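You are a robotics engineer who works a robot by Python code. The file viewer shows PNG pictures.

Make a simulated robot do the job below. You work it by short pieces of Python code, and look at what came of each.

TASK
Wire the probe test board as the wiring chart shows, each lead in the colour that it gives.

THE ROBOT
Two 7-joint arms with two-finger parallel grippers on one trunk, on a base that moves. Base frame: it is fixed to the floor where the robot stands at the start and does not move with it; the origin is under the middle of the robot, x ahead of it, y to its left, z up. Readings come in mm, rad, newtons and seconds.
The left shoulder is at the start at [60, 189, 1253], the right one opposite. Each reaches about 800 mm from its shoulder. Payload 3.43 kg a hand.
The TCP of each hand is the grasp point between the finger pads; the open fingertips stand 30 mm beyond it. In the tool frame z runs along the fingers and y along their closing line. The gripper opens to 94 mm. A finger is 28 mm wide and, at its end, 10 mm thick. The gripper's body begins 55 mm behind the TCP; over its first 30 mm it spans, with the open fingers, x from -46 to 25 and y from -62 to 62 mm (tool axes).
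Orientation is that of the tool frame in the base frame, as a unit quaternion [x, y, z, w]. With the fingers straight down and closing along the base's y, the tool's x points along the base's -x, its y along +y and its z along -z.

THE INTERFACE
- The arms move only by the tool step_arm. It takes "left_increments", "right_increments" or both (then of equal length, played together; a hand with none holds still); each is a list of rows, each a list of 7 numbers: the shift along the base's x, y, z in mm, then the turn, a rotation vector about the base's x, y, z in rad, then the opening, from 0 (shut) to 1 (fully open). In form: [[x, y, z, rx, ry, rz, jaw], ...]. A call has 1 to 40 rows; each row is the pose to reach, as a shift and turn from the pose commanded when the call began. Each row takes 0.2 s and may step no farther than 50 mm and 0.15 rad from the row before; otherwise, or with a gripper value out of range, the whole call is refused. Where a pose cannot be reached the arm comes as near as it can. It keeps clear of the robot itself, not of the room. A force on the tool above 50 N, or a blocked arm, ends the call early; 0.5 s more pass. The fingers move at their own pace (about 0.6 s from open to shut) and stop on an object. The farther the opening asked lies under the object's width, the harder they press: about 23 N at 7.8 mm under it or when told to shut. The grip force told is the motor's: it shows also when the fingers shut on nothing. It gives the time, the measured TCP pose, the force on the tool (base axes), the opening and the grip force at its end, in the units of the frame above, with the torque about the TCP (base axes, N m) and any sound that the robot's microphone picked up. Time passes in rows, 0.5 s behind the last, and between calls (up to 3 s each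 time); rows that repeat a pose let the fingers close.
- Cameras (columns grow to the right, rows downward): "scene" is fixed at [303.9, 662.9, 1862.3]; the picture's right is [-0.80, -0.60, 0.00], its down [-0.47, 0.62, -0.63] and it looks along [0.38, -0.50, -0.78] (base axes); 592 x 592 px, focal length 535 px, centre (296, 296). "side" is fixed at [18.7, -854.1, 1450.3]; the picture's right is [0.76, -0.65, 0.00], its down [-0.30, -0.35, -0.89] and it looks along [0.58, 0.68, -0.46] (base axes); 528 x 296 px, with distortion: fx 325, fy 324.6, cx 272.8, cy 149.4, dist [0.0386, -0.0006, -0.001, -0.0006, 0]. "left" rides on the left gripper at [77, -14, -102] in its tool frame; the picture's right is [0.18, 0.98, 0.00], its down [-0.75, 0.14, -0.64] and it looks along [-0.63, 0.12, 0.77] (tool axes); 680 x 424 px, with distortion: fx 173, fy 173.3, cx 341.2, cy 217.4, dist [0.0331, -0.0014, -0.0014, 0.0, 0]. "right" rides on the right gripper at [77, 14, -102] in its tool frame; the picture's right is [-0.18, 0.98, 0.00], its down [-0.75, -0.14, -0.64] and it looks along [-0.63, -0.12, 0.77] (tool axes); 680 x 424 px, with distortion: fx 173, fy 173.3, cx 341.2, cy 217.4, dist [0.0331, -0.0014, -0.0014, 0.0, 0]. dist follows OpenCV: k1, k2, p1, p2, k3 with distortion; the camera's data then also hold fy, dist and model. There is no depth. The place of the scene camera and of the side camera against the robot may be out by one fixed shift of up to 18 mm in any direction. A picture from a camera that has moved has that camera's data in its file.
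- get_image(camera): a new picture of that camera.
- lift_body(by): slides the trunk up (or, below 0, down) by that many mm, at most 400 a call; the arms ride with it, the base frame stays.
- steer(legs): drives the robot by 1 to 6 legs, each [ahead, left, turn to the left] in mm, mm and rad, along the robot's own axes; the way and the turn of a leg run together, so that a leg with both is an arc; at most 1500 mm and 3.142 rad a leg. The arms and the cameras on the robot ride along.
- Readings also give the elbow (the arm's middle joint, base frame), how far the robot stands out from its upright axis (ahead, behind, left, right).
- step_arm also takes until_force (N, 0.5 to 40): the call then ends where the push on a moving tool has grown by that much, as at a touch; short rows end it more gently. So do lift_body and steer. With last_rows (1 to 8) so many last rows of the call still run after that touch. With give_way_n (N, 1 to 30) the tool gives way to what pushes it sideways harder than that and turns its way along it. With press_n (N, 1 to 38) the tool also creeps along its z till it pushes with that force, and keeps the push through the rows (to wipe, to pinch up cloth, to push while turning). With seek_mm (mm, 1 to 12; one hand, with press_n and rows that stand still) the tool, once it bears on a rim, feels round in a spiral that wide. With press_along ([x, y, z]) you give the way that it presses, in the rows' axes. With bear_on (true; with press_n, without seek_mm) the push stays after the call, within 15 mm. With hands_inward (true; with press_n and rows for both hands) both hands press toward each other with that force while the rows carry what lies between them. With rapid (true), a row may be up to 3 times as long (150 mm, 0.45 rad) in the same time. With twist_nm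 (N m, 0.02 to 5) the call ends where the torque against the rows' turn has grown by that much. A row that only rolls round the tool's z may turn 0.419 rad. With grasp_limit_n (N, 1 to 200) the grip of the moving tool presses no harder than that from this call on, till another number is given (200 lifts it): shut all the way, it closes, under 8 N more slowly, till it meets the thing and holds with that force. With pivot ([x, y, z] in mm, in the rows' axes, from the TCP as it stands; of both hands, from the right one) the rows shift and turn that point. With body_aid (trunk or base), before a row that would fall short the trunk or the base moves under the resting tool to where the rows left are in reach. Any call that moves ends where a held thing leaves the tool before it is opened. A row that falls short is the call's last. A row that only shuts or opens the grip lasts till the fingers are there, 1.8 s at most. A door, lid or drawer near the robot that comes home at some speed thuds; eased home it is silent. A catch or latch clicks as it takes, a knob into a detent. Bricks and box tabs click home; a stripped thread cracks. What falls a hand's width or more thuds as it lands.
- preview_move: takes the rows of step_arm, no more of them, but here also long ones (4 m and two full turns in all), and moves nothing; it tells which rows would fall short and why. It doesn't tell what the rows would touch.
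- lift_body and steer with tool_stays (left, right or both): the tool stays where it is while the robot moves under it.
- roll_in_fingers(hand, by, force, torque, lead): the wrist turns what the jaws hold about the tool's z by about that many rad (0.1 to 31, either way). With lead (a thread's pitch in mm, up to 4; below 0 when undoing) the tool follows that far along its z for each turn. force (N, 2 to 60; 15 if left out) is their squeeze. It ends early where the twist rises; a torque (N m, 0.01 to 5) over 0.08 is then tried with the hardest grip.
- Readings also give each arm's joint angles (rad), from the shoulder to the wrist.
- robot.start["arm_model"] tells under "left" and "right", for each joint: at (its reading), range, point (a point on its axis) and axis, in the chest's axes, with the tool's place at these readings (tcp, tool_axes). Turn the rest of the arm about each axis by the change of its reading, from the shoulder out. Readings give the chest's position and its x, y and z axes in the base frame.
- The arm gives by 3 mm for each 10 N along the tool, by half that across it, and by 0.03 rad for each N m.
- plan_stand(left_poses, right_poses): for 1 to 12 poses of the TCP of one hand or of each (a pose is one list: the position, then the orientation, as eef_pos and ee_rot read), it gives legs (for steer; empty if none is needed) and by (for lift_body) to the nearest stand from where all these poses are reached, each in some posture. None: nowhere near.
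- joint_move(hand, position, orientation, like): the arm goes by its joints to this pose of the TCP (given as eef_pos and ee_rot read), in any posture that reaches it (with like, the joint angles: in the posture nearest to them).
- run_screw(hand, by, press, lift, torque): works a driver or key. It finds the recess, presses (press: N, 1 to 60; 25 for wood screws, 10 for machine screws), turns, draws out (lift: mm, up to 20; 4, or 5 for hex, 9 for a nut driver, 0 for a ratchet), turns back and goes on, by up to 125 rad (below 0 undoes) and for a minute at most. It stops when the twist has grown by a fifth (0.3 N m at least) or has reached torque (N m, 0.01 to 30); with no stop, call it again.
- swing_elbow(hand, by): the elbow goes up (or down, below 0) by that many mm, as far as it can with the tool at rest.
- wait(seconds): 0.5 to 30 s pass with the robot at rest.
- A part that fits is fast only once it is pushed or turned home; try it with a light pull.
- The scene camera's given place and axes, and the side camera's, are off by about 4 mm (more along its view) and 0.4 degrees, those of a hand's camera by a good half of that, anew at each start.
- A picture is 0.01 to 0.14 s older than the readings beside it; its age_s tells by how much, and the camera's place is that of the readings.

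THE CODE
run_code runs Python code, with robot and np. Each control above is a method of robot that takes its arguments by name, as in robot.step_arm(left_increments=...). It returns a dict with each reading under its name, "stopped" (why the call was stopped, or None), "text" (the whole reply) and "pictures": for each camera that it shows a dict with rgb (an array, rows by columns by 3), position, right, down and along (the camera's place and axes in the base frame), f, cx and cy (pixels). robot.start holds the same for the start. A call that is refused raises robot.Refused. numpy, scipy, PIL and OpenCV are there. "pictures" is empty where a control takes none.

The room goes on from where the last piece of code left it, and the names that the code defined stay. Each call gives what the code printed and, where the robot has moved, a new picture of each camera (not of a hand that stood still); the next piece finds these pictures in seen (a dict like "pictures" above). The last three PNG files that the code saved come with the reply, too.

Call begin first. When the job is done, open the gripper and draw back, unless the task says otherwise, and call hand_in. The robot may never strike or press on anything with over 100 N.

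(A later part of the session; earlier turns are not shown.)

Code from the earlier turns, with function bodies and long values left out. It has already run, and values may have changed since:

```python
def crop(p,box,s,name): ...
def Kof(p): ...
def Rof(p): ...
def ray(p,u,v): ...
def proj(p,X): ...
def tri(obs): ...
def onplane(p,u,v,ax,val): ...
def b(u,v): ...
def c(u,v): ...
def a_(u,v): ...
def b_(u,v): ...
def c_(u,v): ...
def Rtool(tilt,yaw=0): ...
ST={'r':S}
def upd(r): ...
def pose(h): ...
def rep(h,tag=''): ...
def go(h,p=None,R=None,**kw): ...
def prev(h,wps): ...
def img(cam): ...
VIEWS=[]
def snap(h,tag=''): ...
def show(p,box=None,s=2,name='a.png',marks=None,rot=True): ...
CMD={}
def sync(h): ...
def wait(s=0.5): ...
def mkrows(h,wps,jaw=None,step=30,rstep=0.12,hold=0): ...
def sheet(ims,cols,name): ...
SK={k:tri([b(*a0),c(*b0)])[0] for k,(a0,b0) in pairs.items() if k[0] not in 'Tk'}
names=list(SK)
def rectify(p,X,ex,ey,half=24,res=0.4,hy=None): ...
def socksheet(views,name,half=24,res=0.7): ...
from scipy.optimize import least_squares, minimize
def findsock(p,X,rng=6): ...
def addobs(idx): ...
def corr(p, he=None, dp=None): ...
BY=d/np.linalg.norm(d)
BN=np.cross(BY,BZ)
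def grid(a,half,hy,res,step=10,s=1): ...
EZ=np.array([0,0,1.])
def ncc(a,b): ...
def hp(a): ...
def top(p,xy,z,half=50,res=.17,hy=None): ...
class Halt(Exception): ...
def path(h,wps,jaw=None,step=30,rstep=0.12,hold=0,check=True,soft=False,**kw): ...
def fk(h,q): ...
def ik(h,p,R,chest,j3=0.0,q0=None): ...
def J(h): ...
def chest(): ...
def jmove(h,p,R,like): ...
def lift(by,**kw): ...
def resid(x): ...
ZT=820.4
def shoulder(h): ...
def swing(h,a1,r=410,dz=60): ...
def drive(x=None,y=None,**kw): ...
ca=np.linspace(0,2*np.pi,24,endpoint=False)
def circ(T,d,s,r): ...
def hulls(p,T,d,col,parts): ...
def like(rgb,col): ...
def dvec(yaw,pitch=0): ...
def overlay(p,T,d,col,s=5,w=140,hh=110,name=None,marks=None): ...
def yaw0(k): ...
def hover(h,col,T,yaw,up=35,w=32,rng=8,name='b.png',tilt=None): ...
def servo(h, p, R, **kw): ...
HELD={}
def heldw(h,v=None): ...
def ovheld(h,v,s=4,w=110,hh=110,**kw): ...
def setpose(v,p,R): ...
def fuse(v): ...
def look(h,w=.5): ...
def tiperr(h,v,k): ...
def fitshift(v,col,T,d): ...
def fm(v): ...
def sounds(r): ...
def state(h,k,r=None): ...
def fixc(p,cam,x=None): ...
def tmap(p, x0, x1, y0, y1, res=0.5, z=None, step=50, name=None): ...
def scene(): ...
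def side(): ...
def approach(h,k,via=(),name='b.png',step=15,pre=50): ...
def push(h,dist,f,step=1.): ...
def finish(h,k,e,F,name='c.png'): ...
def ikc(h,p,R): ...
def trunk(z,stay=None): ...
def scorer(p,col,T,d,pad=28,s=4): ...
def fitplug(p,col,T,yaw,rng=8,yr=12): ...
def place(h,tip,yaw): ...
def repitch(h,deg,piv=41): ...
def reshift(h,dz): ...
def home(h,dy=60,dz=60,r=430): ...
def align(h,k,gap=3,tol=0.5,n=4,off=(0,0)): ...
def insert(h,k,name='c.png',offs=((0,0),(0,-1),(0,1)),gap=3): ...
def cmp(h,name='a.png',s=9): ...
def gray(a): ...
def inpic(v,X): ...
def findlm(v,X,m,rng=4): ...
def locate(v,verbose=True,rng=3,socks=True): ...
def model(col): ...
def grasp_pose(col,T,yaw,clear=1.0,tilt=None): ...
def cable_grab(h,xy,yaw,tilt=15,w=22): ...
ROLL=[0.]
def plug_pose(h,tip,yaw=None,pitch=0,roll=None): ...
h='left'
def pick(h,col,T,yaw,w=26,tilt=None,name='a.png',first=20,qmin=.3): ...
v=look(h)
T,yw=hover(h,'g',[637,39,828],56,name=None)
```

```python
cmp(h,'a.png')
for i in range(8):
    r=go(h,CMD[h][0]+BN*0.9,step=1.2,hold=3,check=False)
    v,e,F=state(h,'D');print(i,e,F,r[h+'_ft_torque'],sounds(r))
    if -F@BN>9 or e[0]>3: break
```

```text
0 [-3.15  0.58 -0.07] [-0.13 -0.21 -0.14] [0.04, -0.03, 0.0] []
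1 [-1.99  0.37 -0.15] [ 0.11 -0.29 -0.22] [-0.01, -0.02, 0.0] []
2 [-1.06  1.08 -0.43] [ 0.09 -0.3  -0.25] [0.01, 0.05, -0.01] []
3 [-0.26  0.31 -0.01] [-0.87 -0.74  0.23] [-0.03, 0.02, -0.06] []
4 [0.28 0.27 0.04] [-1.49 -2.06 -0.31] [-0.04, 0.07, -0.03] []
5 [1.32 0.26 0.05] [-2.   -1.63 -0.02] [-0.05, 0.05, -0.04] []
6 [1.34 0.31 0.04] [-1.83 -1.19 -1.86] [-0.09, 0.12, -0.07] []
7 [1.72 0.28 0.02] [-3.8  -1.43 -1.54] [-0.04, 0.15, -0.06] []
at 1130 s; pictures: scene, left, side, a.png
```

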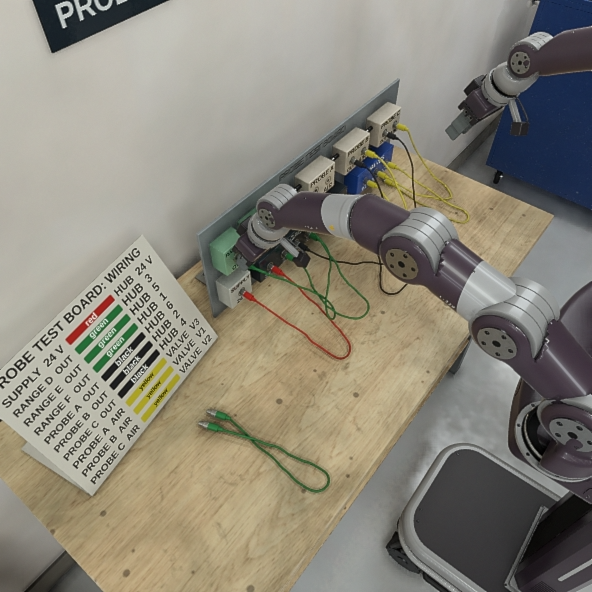

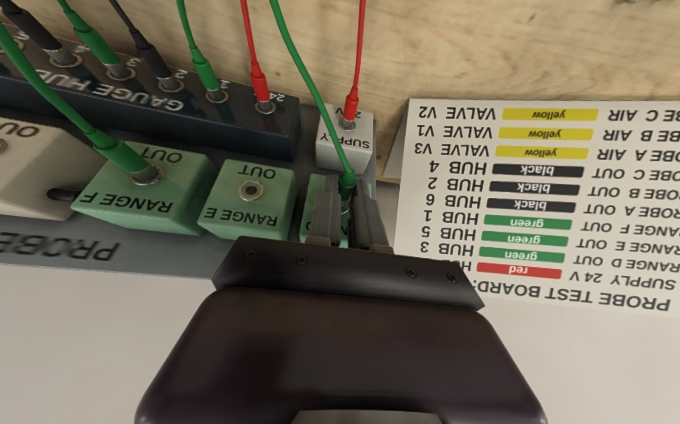

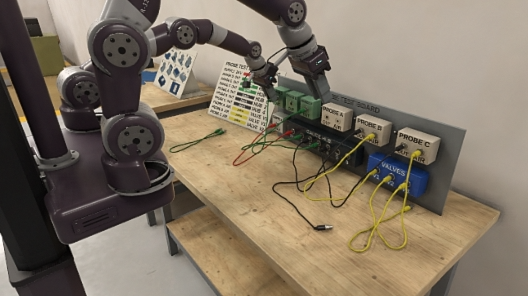

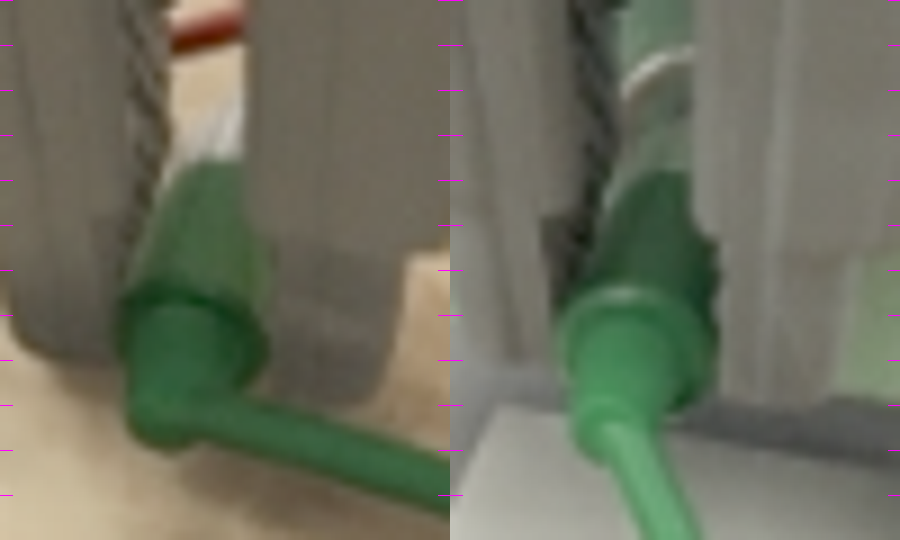

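```python
def drive_home(h,k,name='c.png'):
    r=push(h,22,17,.8);snd=sounds(r);wait(.5);v,e,F=state(h,k);print('home',e,F,snd,bool(r['stopped']))
    if not any('snap' in s for s in snd):
        ovheld(h,v,s=6,w=130,hh=100,name='c.png',marks=proj(v,[SK[k] for k in names]));raise Halt('no snap')
    finish(h,k,e,F,name)
drive_home(h,'D')
path(h,[(CMD[h][0]+[-60,20,50],Rtool(28)),([620,180,1100],Rtool(22,-20))],step=25)
v=look(h);show(v,(60,0,460,260),3,'a.png')
crop(img('side'),(220,80,360,210),7,'b.png')
```

```text
home [9.72 0.04 0.06] [-8.54 -1.93  1.45] ['heard: snap'] True
pull [9.65 0.05 0.06] [ 3.91 -2.51  0.33] []
again [9.57 0.06 0.06] [-2.98 -1.39 -0.62] []
released D []
at 1146 s; pictures: scene, left, side, c.png, a.png, b.png
```

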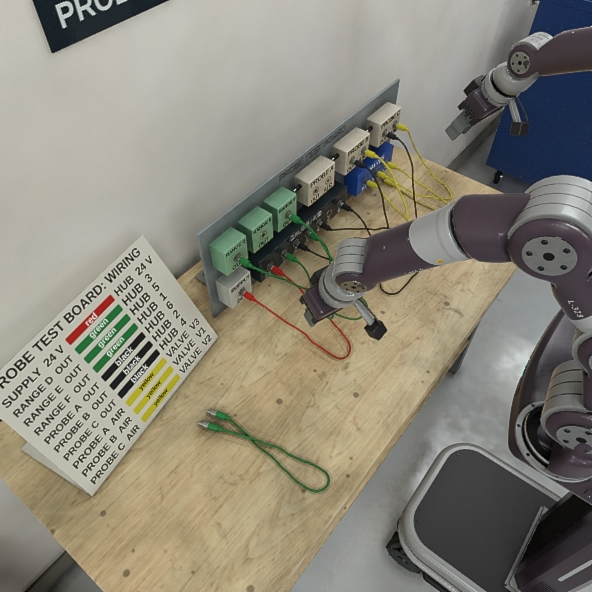

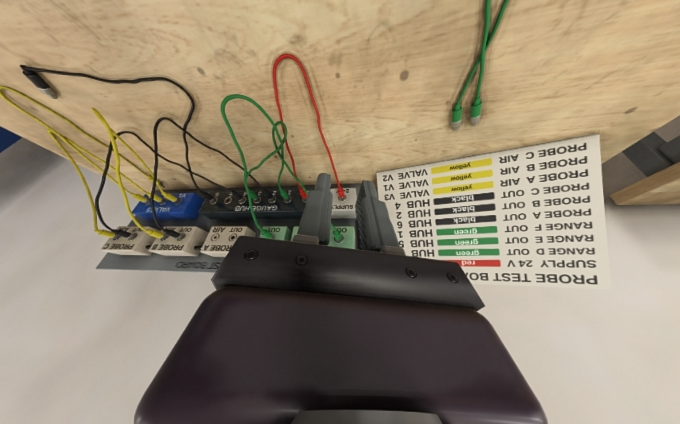

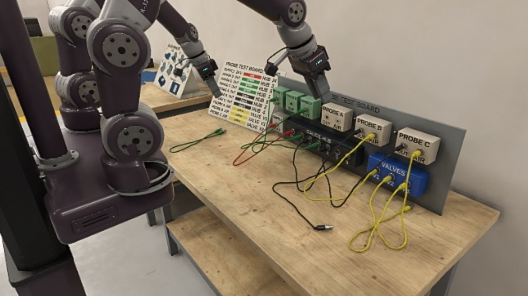

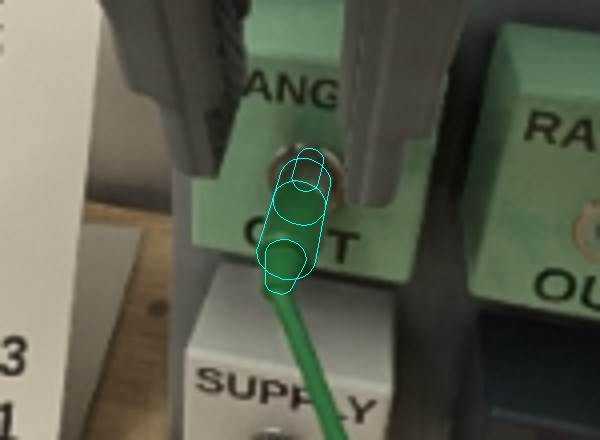

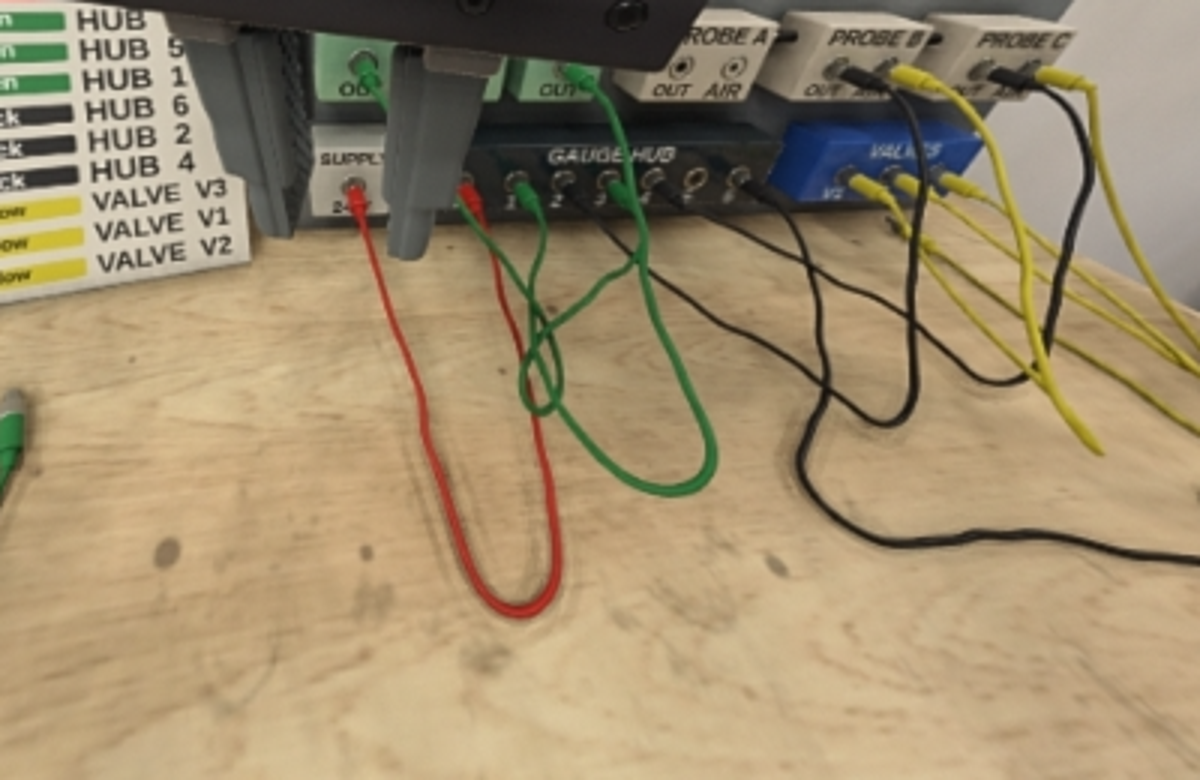

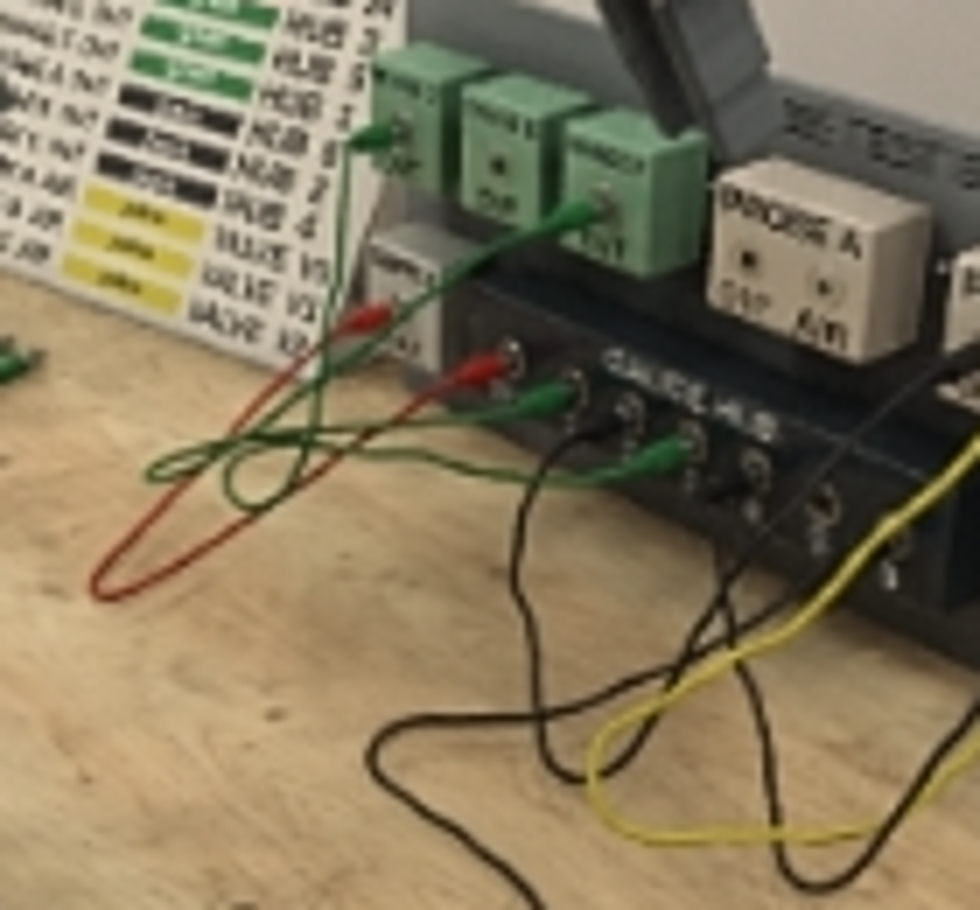

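```python
def insert(h,k,name='c.png',offs=((0,0),(0,.9),(0,-.9)),gap=3):
    for off in offs:
        align(h,k,gap=gap,tol=0.6,n=5,off=off);ok=False
        r=push(h,20,6,.8);snd=sounds(r);wait(.5);v,e,F=state(h,k);print('first',off,e,F,snd)
        if e[0]>=2.5: break
        for i in range(8):
            r=go(h,CMD[h][0]+BN*0.9,step=1.2,hold=3,check=False);v,e,F=state(h,k)
            if -F@BN>7 or e[0]>2.5: break
        print('  slow',e,F)
        if e[0]>=2.5: break
        go(h,CMD[h][0]-BN*6,step=3,hold=1,check=False)
    else:
        ovheld(h,v,s=6,w=130,hh=100,name='c.png',marks=proj(v,[SK[k] for k in names]));raise Halt('not in the hole')
    drive_home(h,k,name)
go('left',*home('left',120,0),step=25)
drive(x=135,y=400);trunk(1040)
h='right'
go(h,[670,350,940],Rtool(20,10),step=25);v=look(h);print(J(h))
tmap(v,570,820,280,460,.28,ZT+5,20,'a.png')
```

```text
base [129.8, 398.1, -0.004]
[-0.31  0.42  0.33  1.53 -0.1   0.52  0.22]
at 1159 s; pictures: scene, right, left, side, a.png
```

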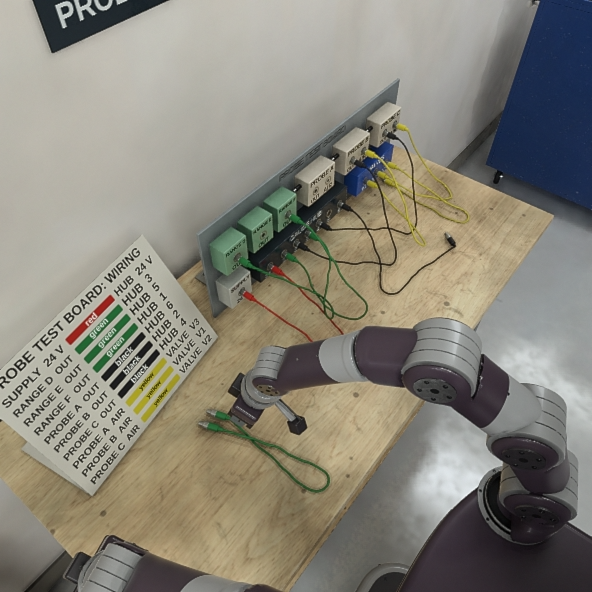

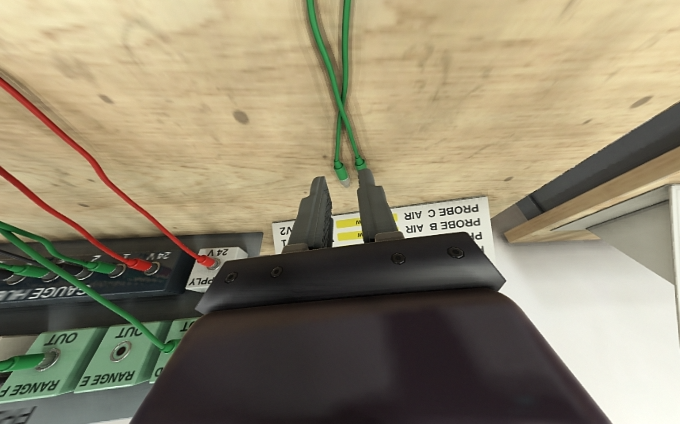

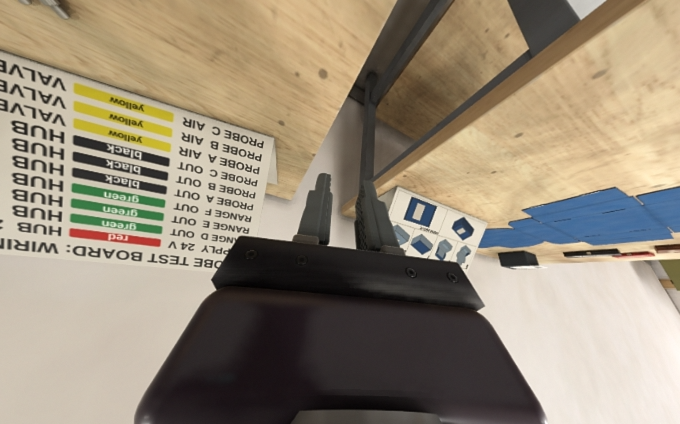

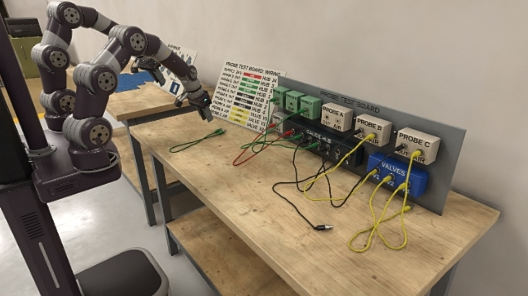

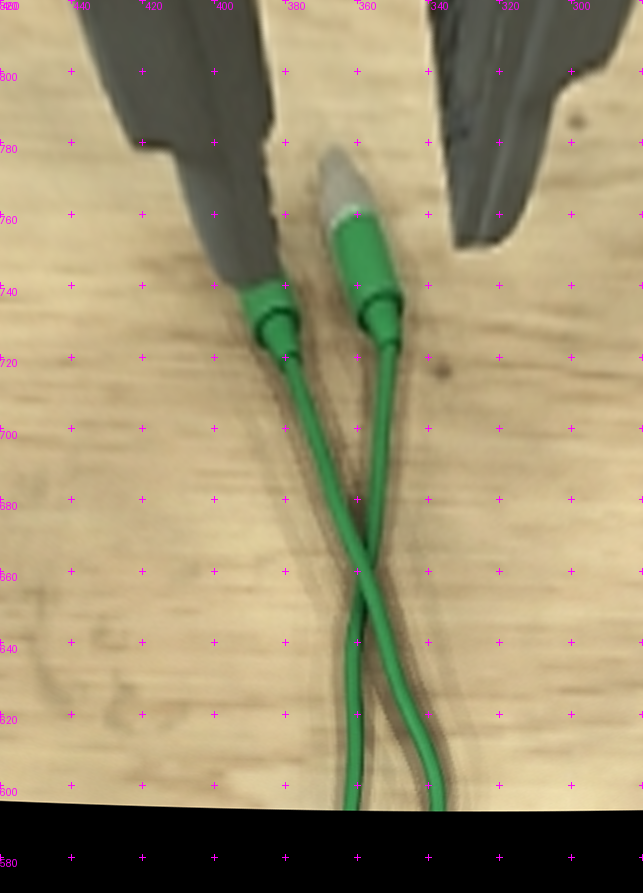

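```python
T,yw=hover(h,'g',[768,397,828],19,name=None,w=26)
pick(h,'g',T,yw,w=21)
path(h,[plug_pose(h,[750,350,900],10),plug_pose(h,[690,200,980],0)],step=20)
drive(y=290,tool_stays='right')
h='left'
go(h,[670,410,940],Rtool(22,10),step=25);v=look(h);print(J(h))
tmap(v,620,860,260,500,.4,ZT+7.5,20,'b.png')
```

```text
fit [765.18 396.83 827.9 ] 19.8 0.62 J [-0.31  0.68  0.3   1.29  0.02  0.43 -0.03]
fit [766.64 396.53 827.9 ] 20.0 0.55
touch True off [-0.62 -1.14 -0.76]
width 13.6 13.6 F [-0.1, 0.1, -0.1] J [-0.3   0.69  0.31  1.29  0.05  0.42 -0.09]
base [129.8, 286.5, -0.005]
[-0.2   0.34  0.36  1.61 -0.29  0.48  0.6 ]
at 1182 s; pictures: scene, right, left, side, a.png, b.png
```

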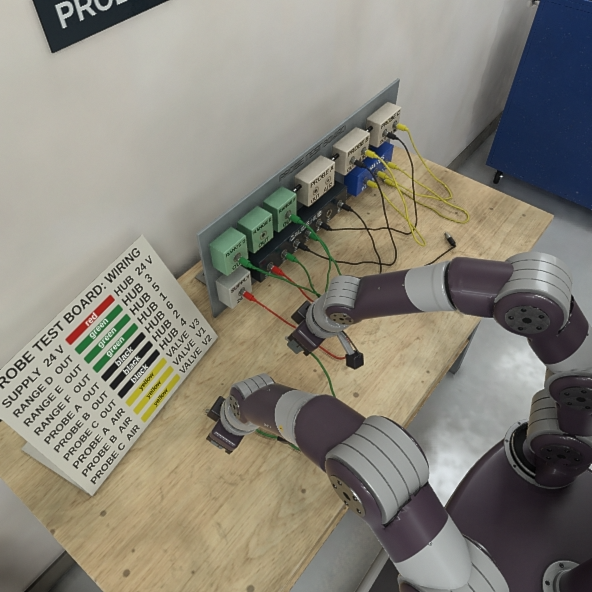

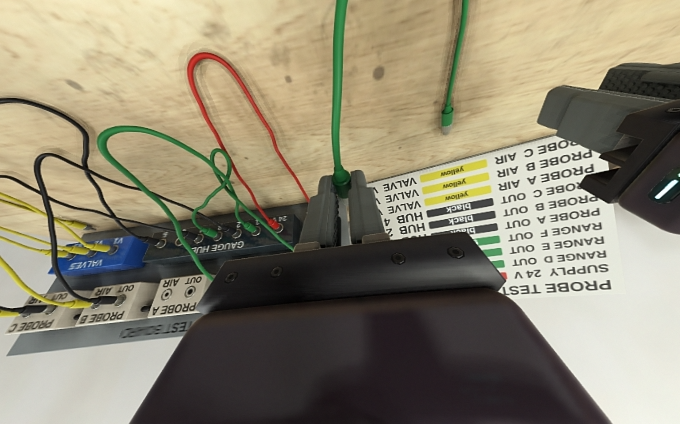

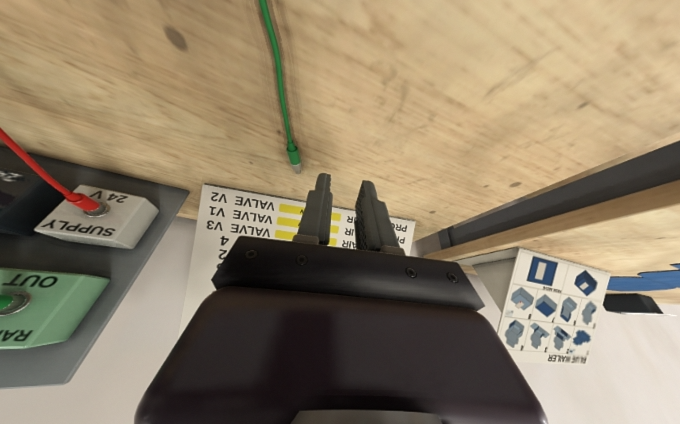

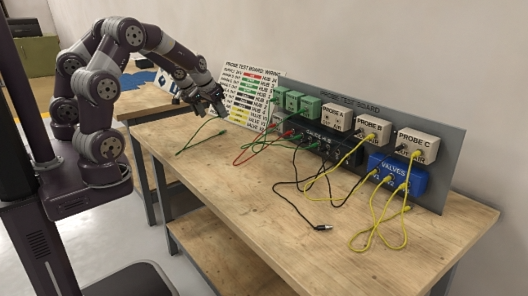

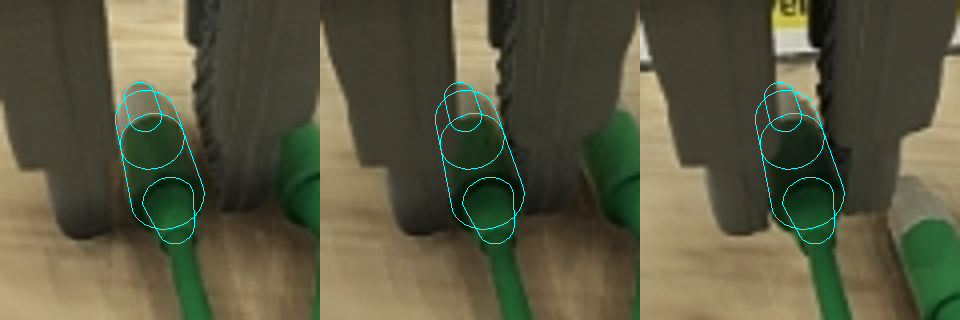

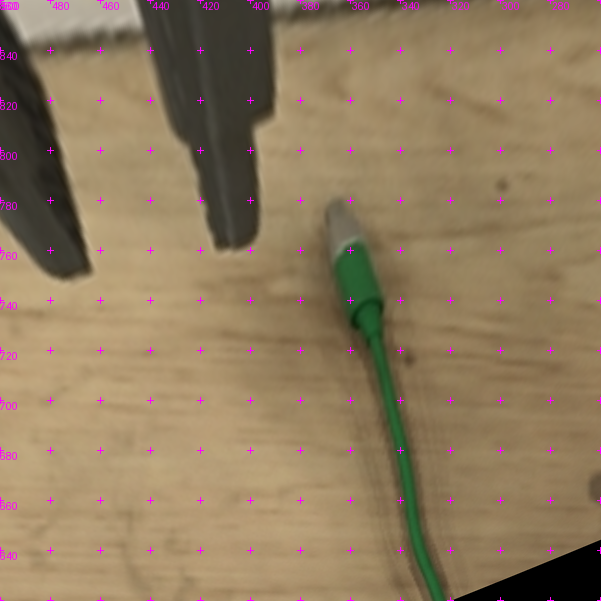

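```python
go('right',CMD['right'][0]+[0,-35,0],step=20)
T,yw=hover(h,'g',[777,364,828],17,name=None)
pick(h,'g',T,yw)
path(h,[plug_pose(h,[690,400,980],0)],step=20)
trunk(1230)
drive(x=140,y=-70)
print(heldw('left')[0],heldw('right')[0],ST['r']['left_gripper_width'],ST['r']['right_gripper_width'])
crop(img('side'),(200,40,420,240),4.5,'b.png')
```

```text
fit [773.47 366.99 827.9 ] 18.0 0.46 J [-0.31  0.69  0.32  1.24 -0.47  0.58  0.96]
fit [773.27 365.64 827.9 ] 17.8 0.44
touch True off [ 0.56 -1.01 -0.51]
width 13.7 13.7 F [0.06, -0.18, -0.12] J [-0.31  0.68  0.34  1.24 -0.49  0.57  1.  ]
base [146.6, -68.4, -0.001]
[ 703.21   44.7  1168.5 ] [ 704.66 -192.02 1168.48] 13.7 13.5
at 1205 s; pictures: scene, right, left, side, a.png, b.png
```

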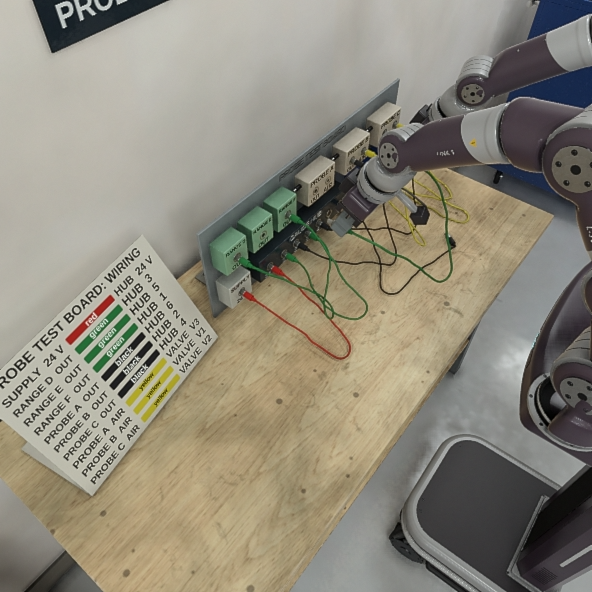

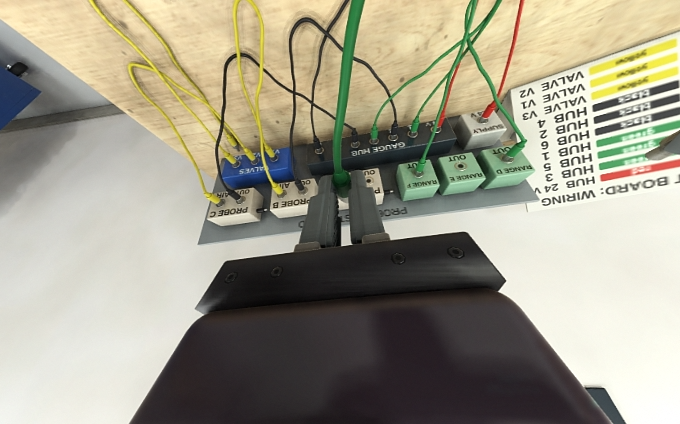

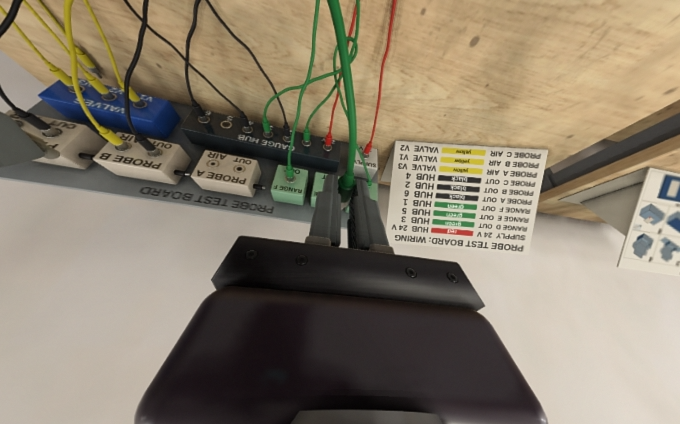

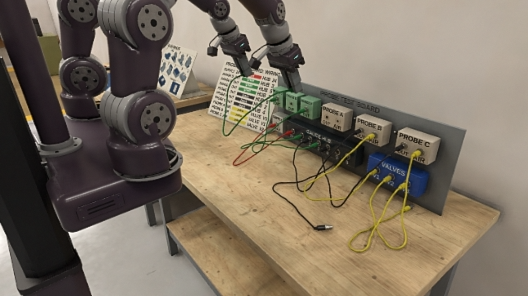

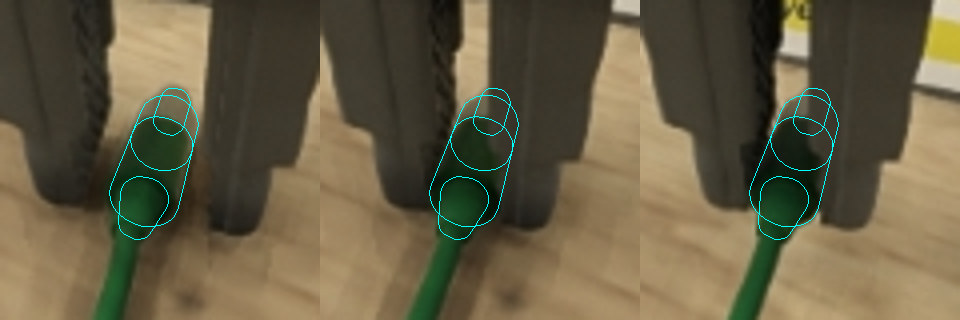

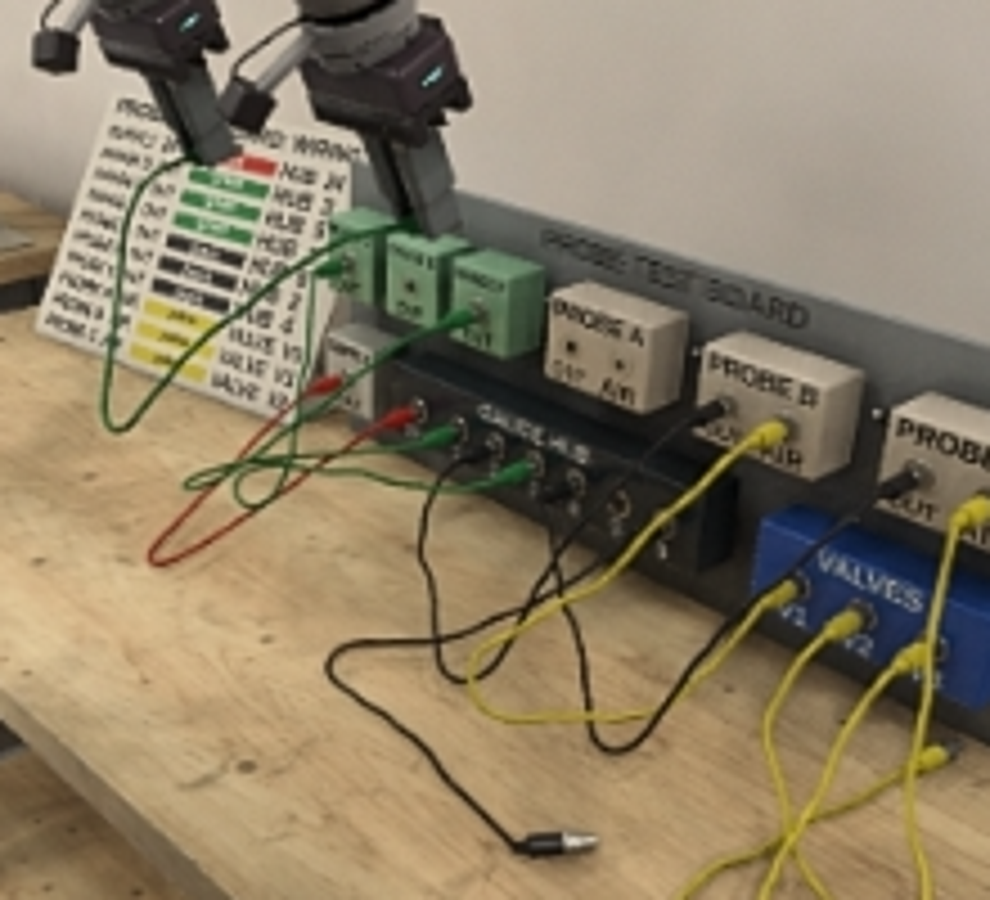

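```python
trunk(1090)
h='right';ROLL[0]=-12
path(h,[plug_pose(h,[745,-195,965]),plug_pose(h,[800,-210,922])],step=15)
trunk(1060,'both')
approach(h,'H5',pre=40);cmp(h,'c.png')
print(prev(h,[plug_pose(h,SK['H5']+BN*24)]))
```

```text
locate 11 [ 0.22 -0.45  0.01] rms 0.1
(array([-21.37,   0.42,   0.59]), array([-0.09, -0.03])) J [-0.17  0.84  0.23  1.01 -0.44  0.71  0.44] F [-0.65, -0.33, 0.53] w 13.2
every row is in reach
at 1215 s; pictures: scene, right, left, side, b.png, c.png
```

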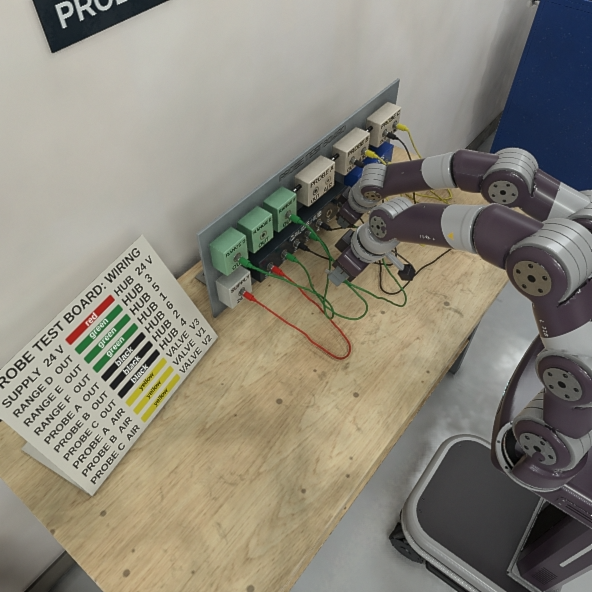

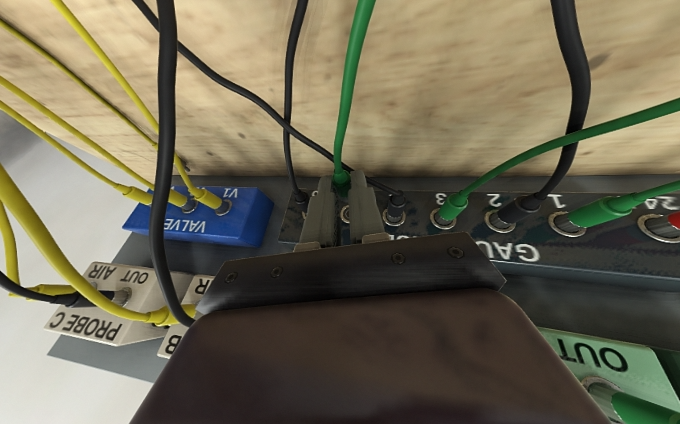

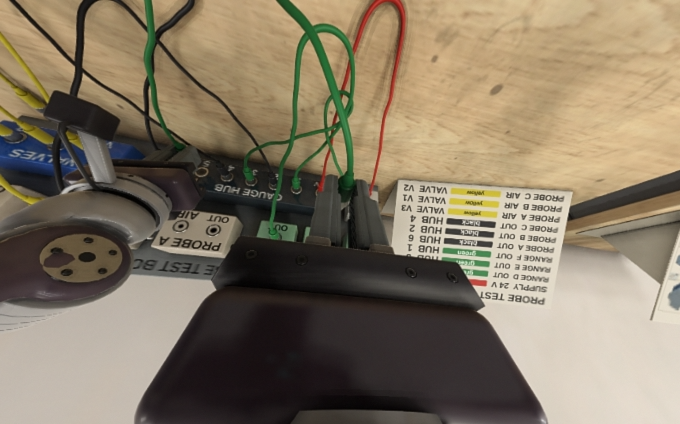

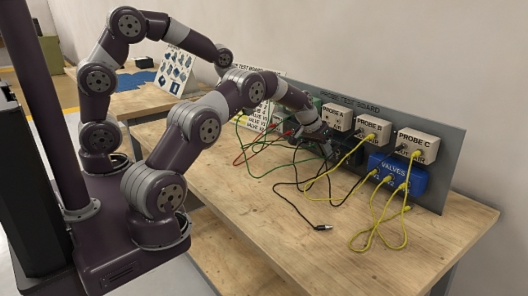

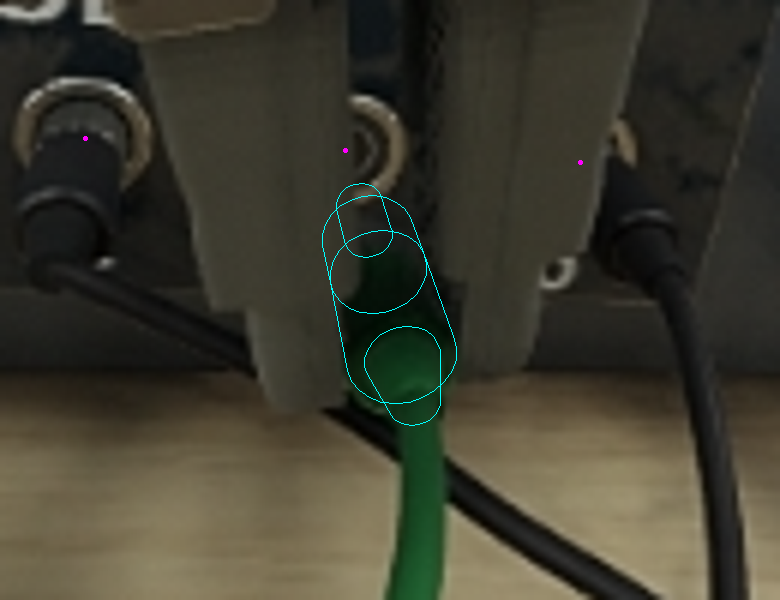

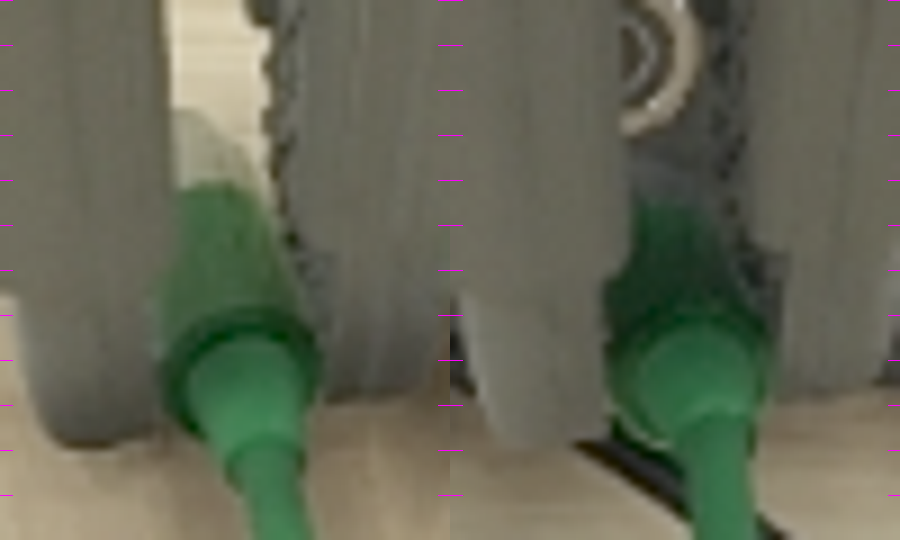

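```python
def solve_creep(h,dpx):
    # dpx: downward shifts (px) of the top edges of: body front, body rear, boot end
    H=HELD[h];v=fuse(VIEWS[-1]);m=model(H['col']);cs=[m['body'][0],m['body'][1],m['boot'][1]];T0,d0=H['T'].copy(),H['d'].copy()
    def rows(x):
        H['T'],H['d']=T0.copy(),d0.copy();reshift(h,x[0]);repitch(h,x[1]);T,d=heldw(h,v)
        return np.array([-proj(v,circ(T,d,*c_))[:,1].max() for c_ in cs])
    r0=rows([0,0]);o=least_squares(lambda x:rows(x)-r0-np.array(dpx),[0,0.],diff_step=None,x_scale=[1,2]);rows(o.x);print('shift,pitch',o.x,'res',o.fun)
solve_creep(h,np.array([22,-3,-26])/9)
go(h,*plug_pose(h,SK['H5']-BN*8),step=6,hold=1)
v,e=align(h,'H5',gap=5,n=3)
v2=dict(v);v2['rgb']=(255*(v['rgb']/255.)**0.5).astype('u1')
sheet([ovheld(h,v2,s=10,w=60,hh=70,marks=proj(v,[SK['H5']+11*(np.cos(a)*BY+np.sin(a)*EZ) for a in ca]))],1,'a.png');cmp(h,'c.png')
```

```text
shift,pitch [0.15 9.43] res [ 0.2  -0.68  0.48]
aligned [-5.34  0.05 -0.26] 2
at 1219 s; pictures: scene, right, side, a.png, c.png
```

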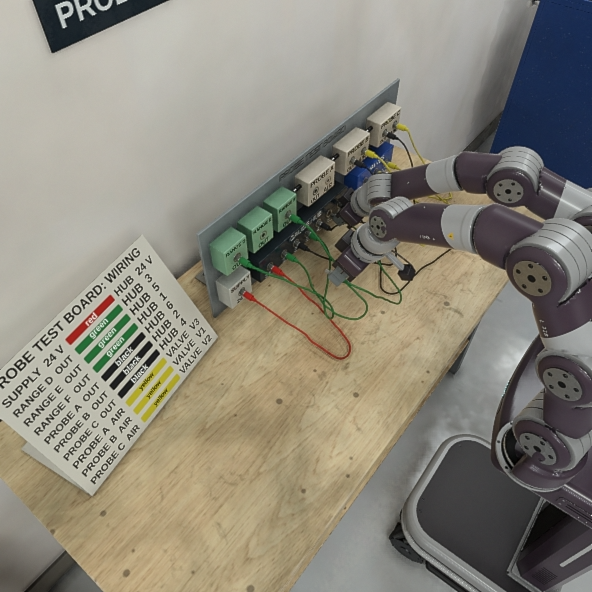

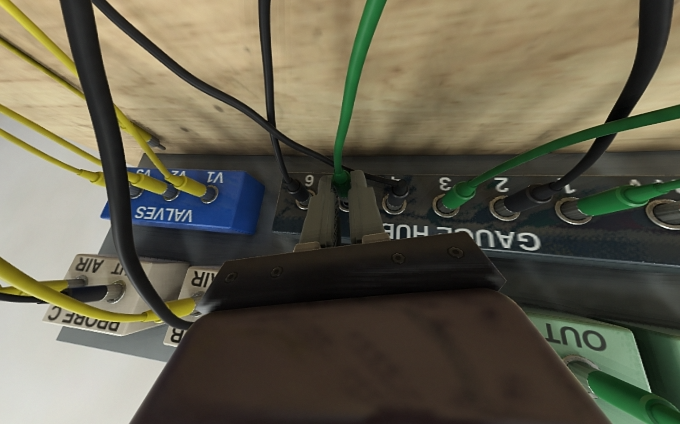

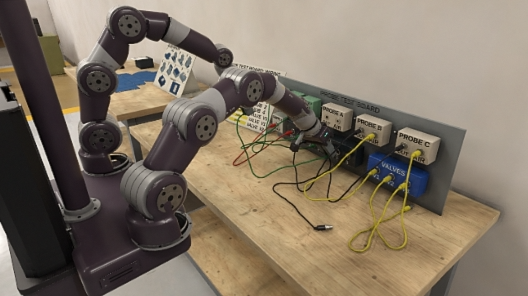

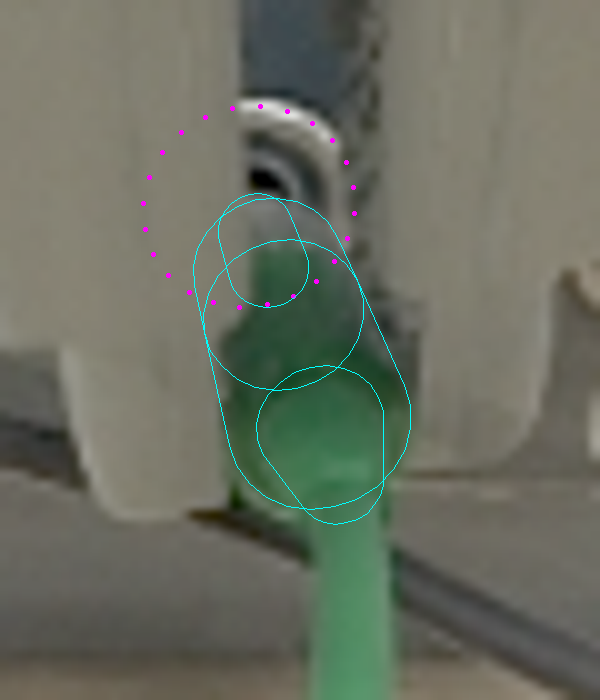

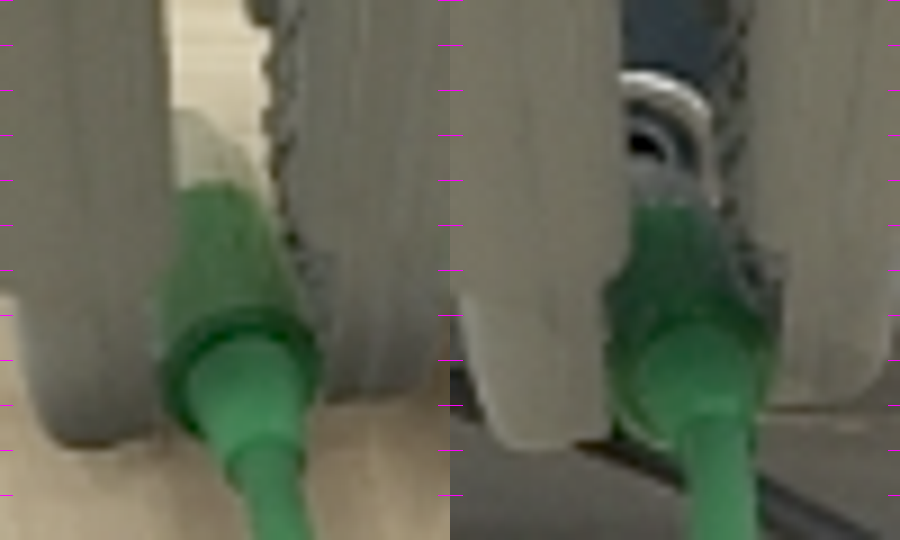

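```python
h='right'
print(ROLL, pose('right'), heldw('right'), heldw('left'))
insert('right','H5',offs=((0,.3),(0,1.2),(0,-.7)))
```

```text
[-12] (array([ 824.5, -210.3,  928.5]), Rotation.from_matrix(array([[-0.83,  0.03,  0.56],
                            [-0.1 ,  0.98, -0.19],
                            [-0.55, -0.21, -0.81]]))) (array([ 867.43, -216.22,  904.62]), array([ 1.  , -0.03,  0.  ])) (array([ 703.51,   44.1 , 1029.3 ]), array([ 1.,  0., -0.]))
aligned [-2.97  0.55  0.21] 1
first (0, 0.3) [ 6.2  -0.17 -0.06] [-2.55 -1.92  0.77] []
home [12.29 -0.29 -0.21] [-7.67 -0.76  2.55] ['heard: snap'] True
pull [12.25 -0.29 -0.12] [ 4.42 -0.65  0.61] []
again [12.25 -0.28 -0.16] [-2.17 -2.32  1.85] []
released H5 []
at 1237 s; pictures: scene, right, side, c.png
```

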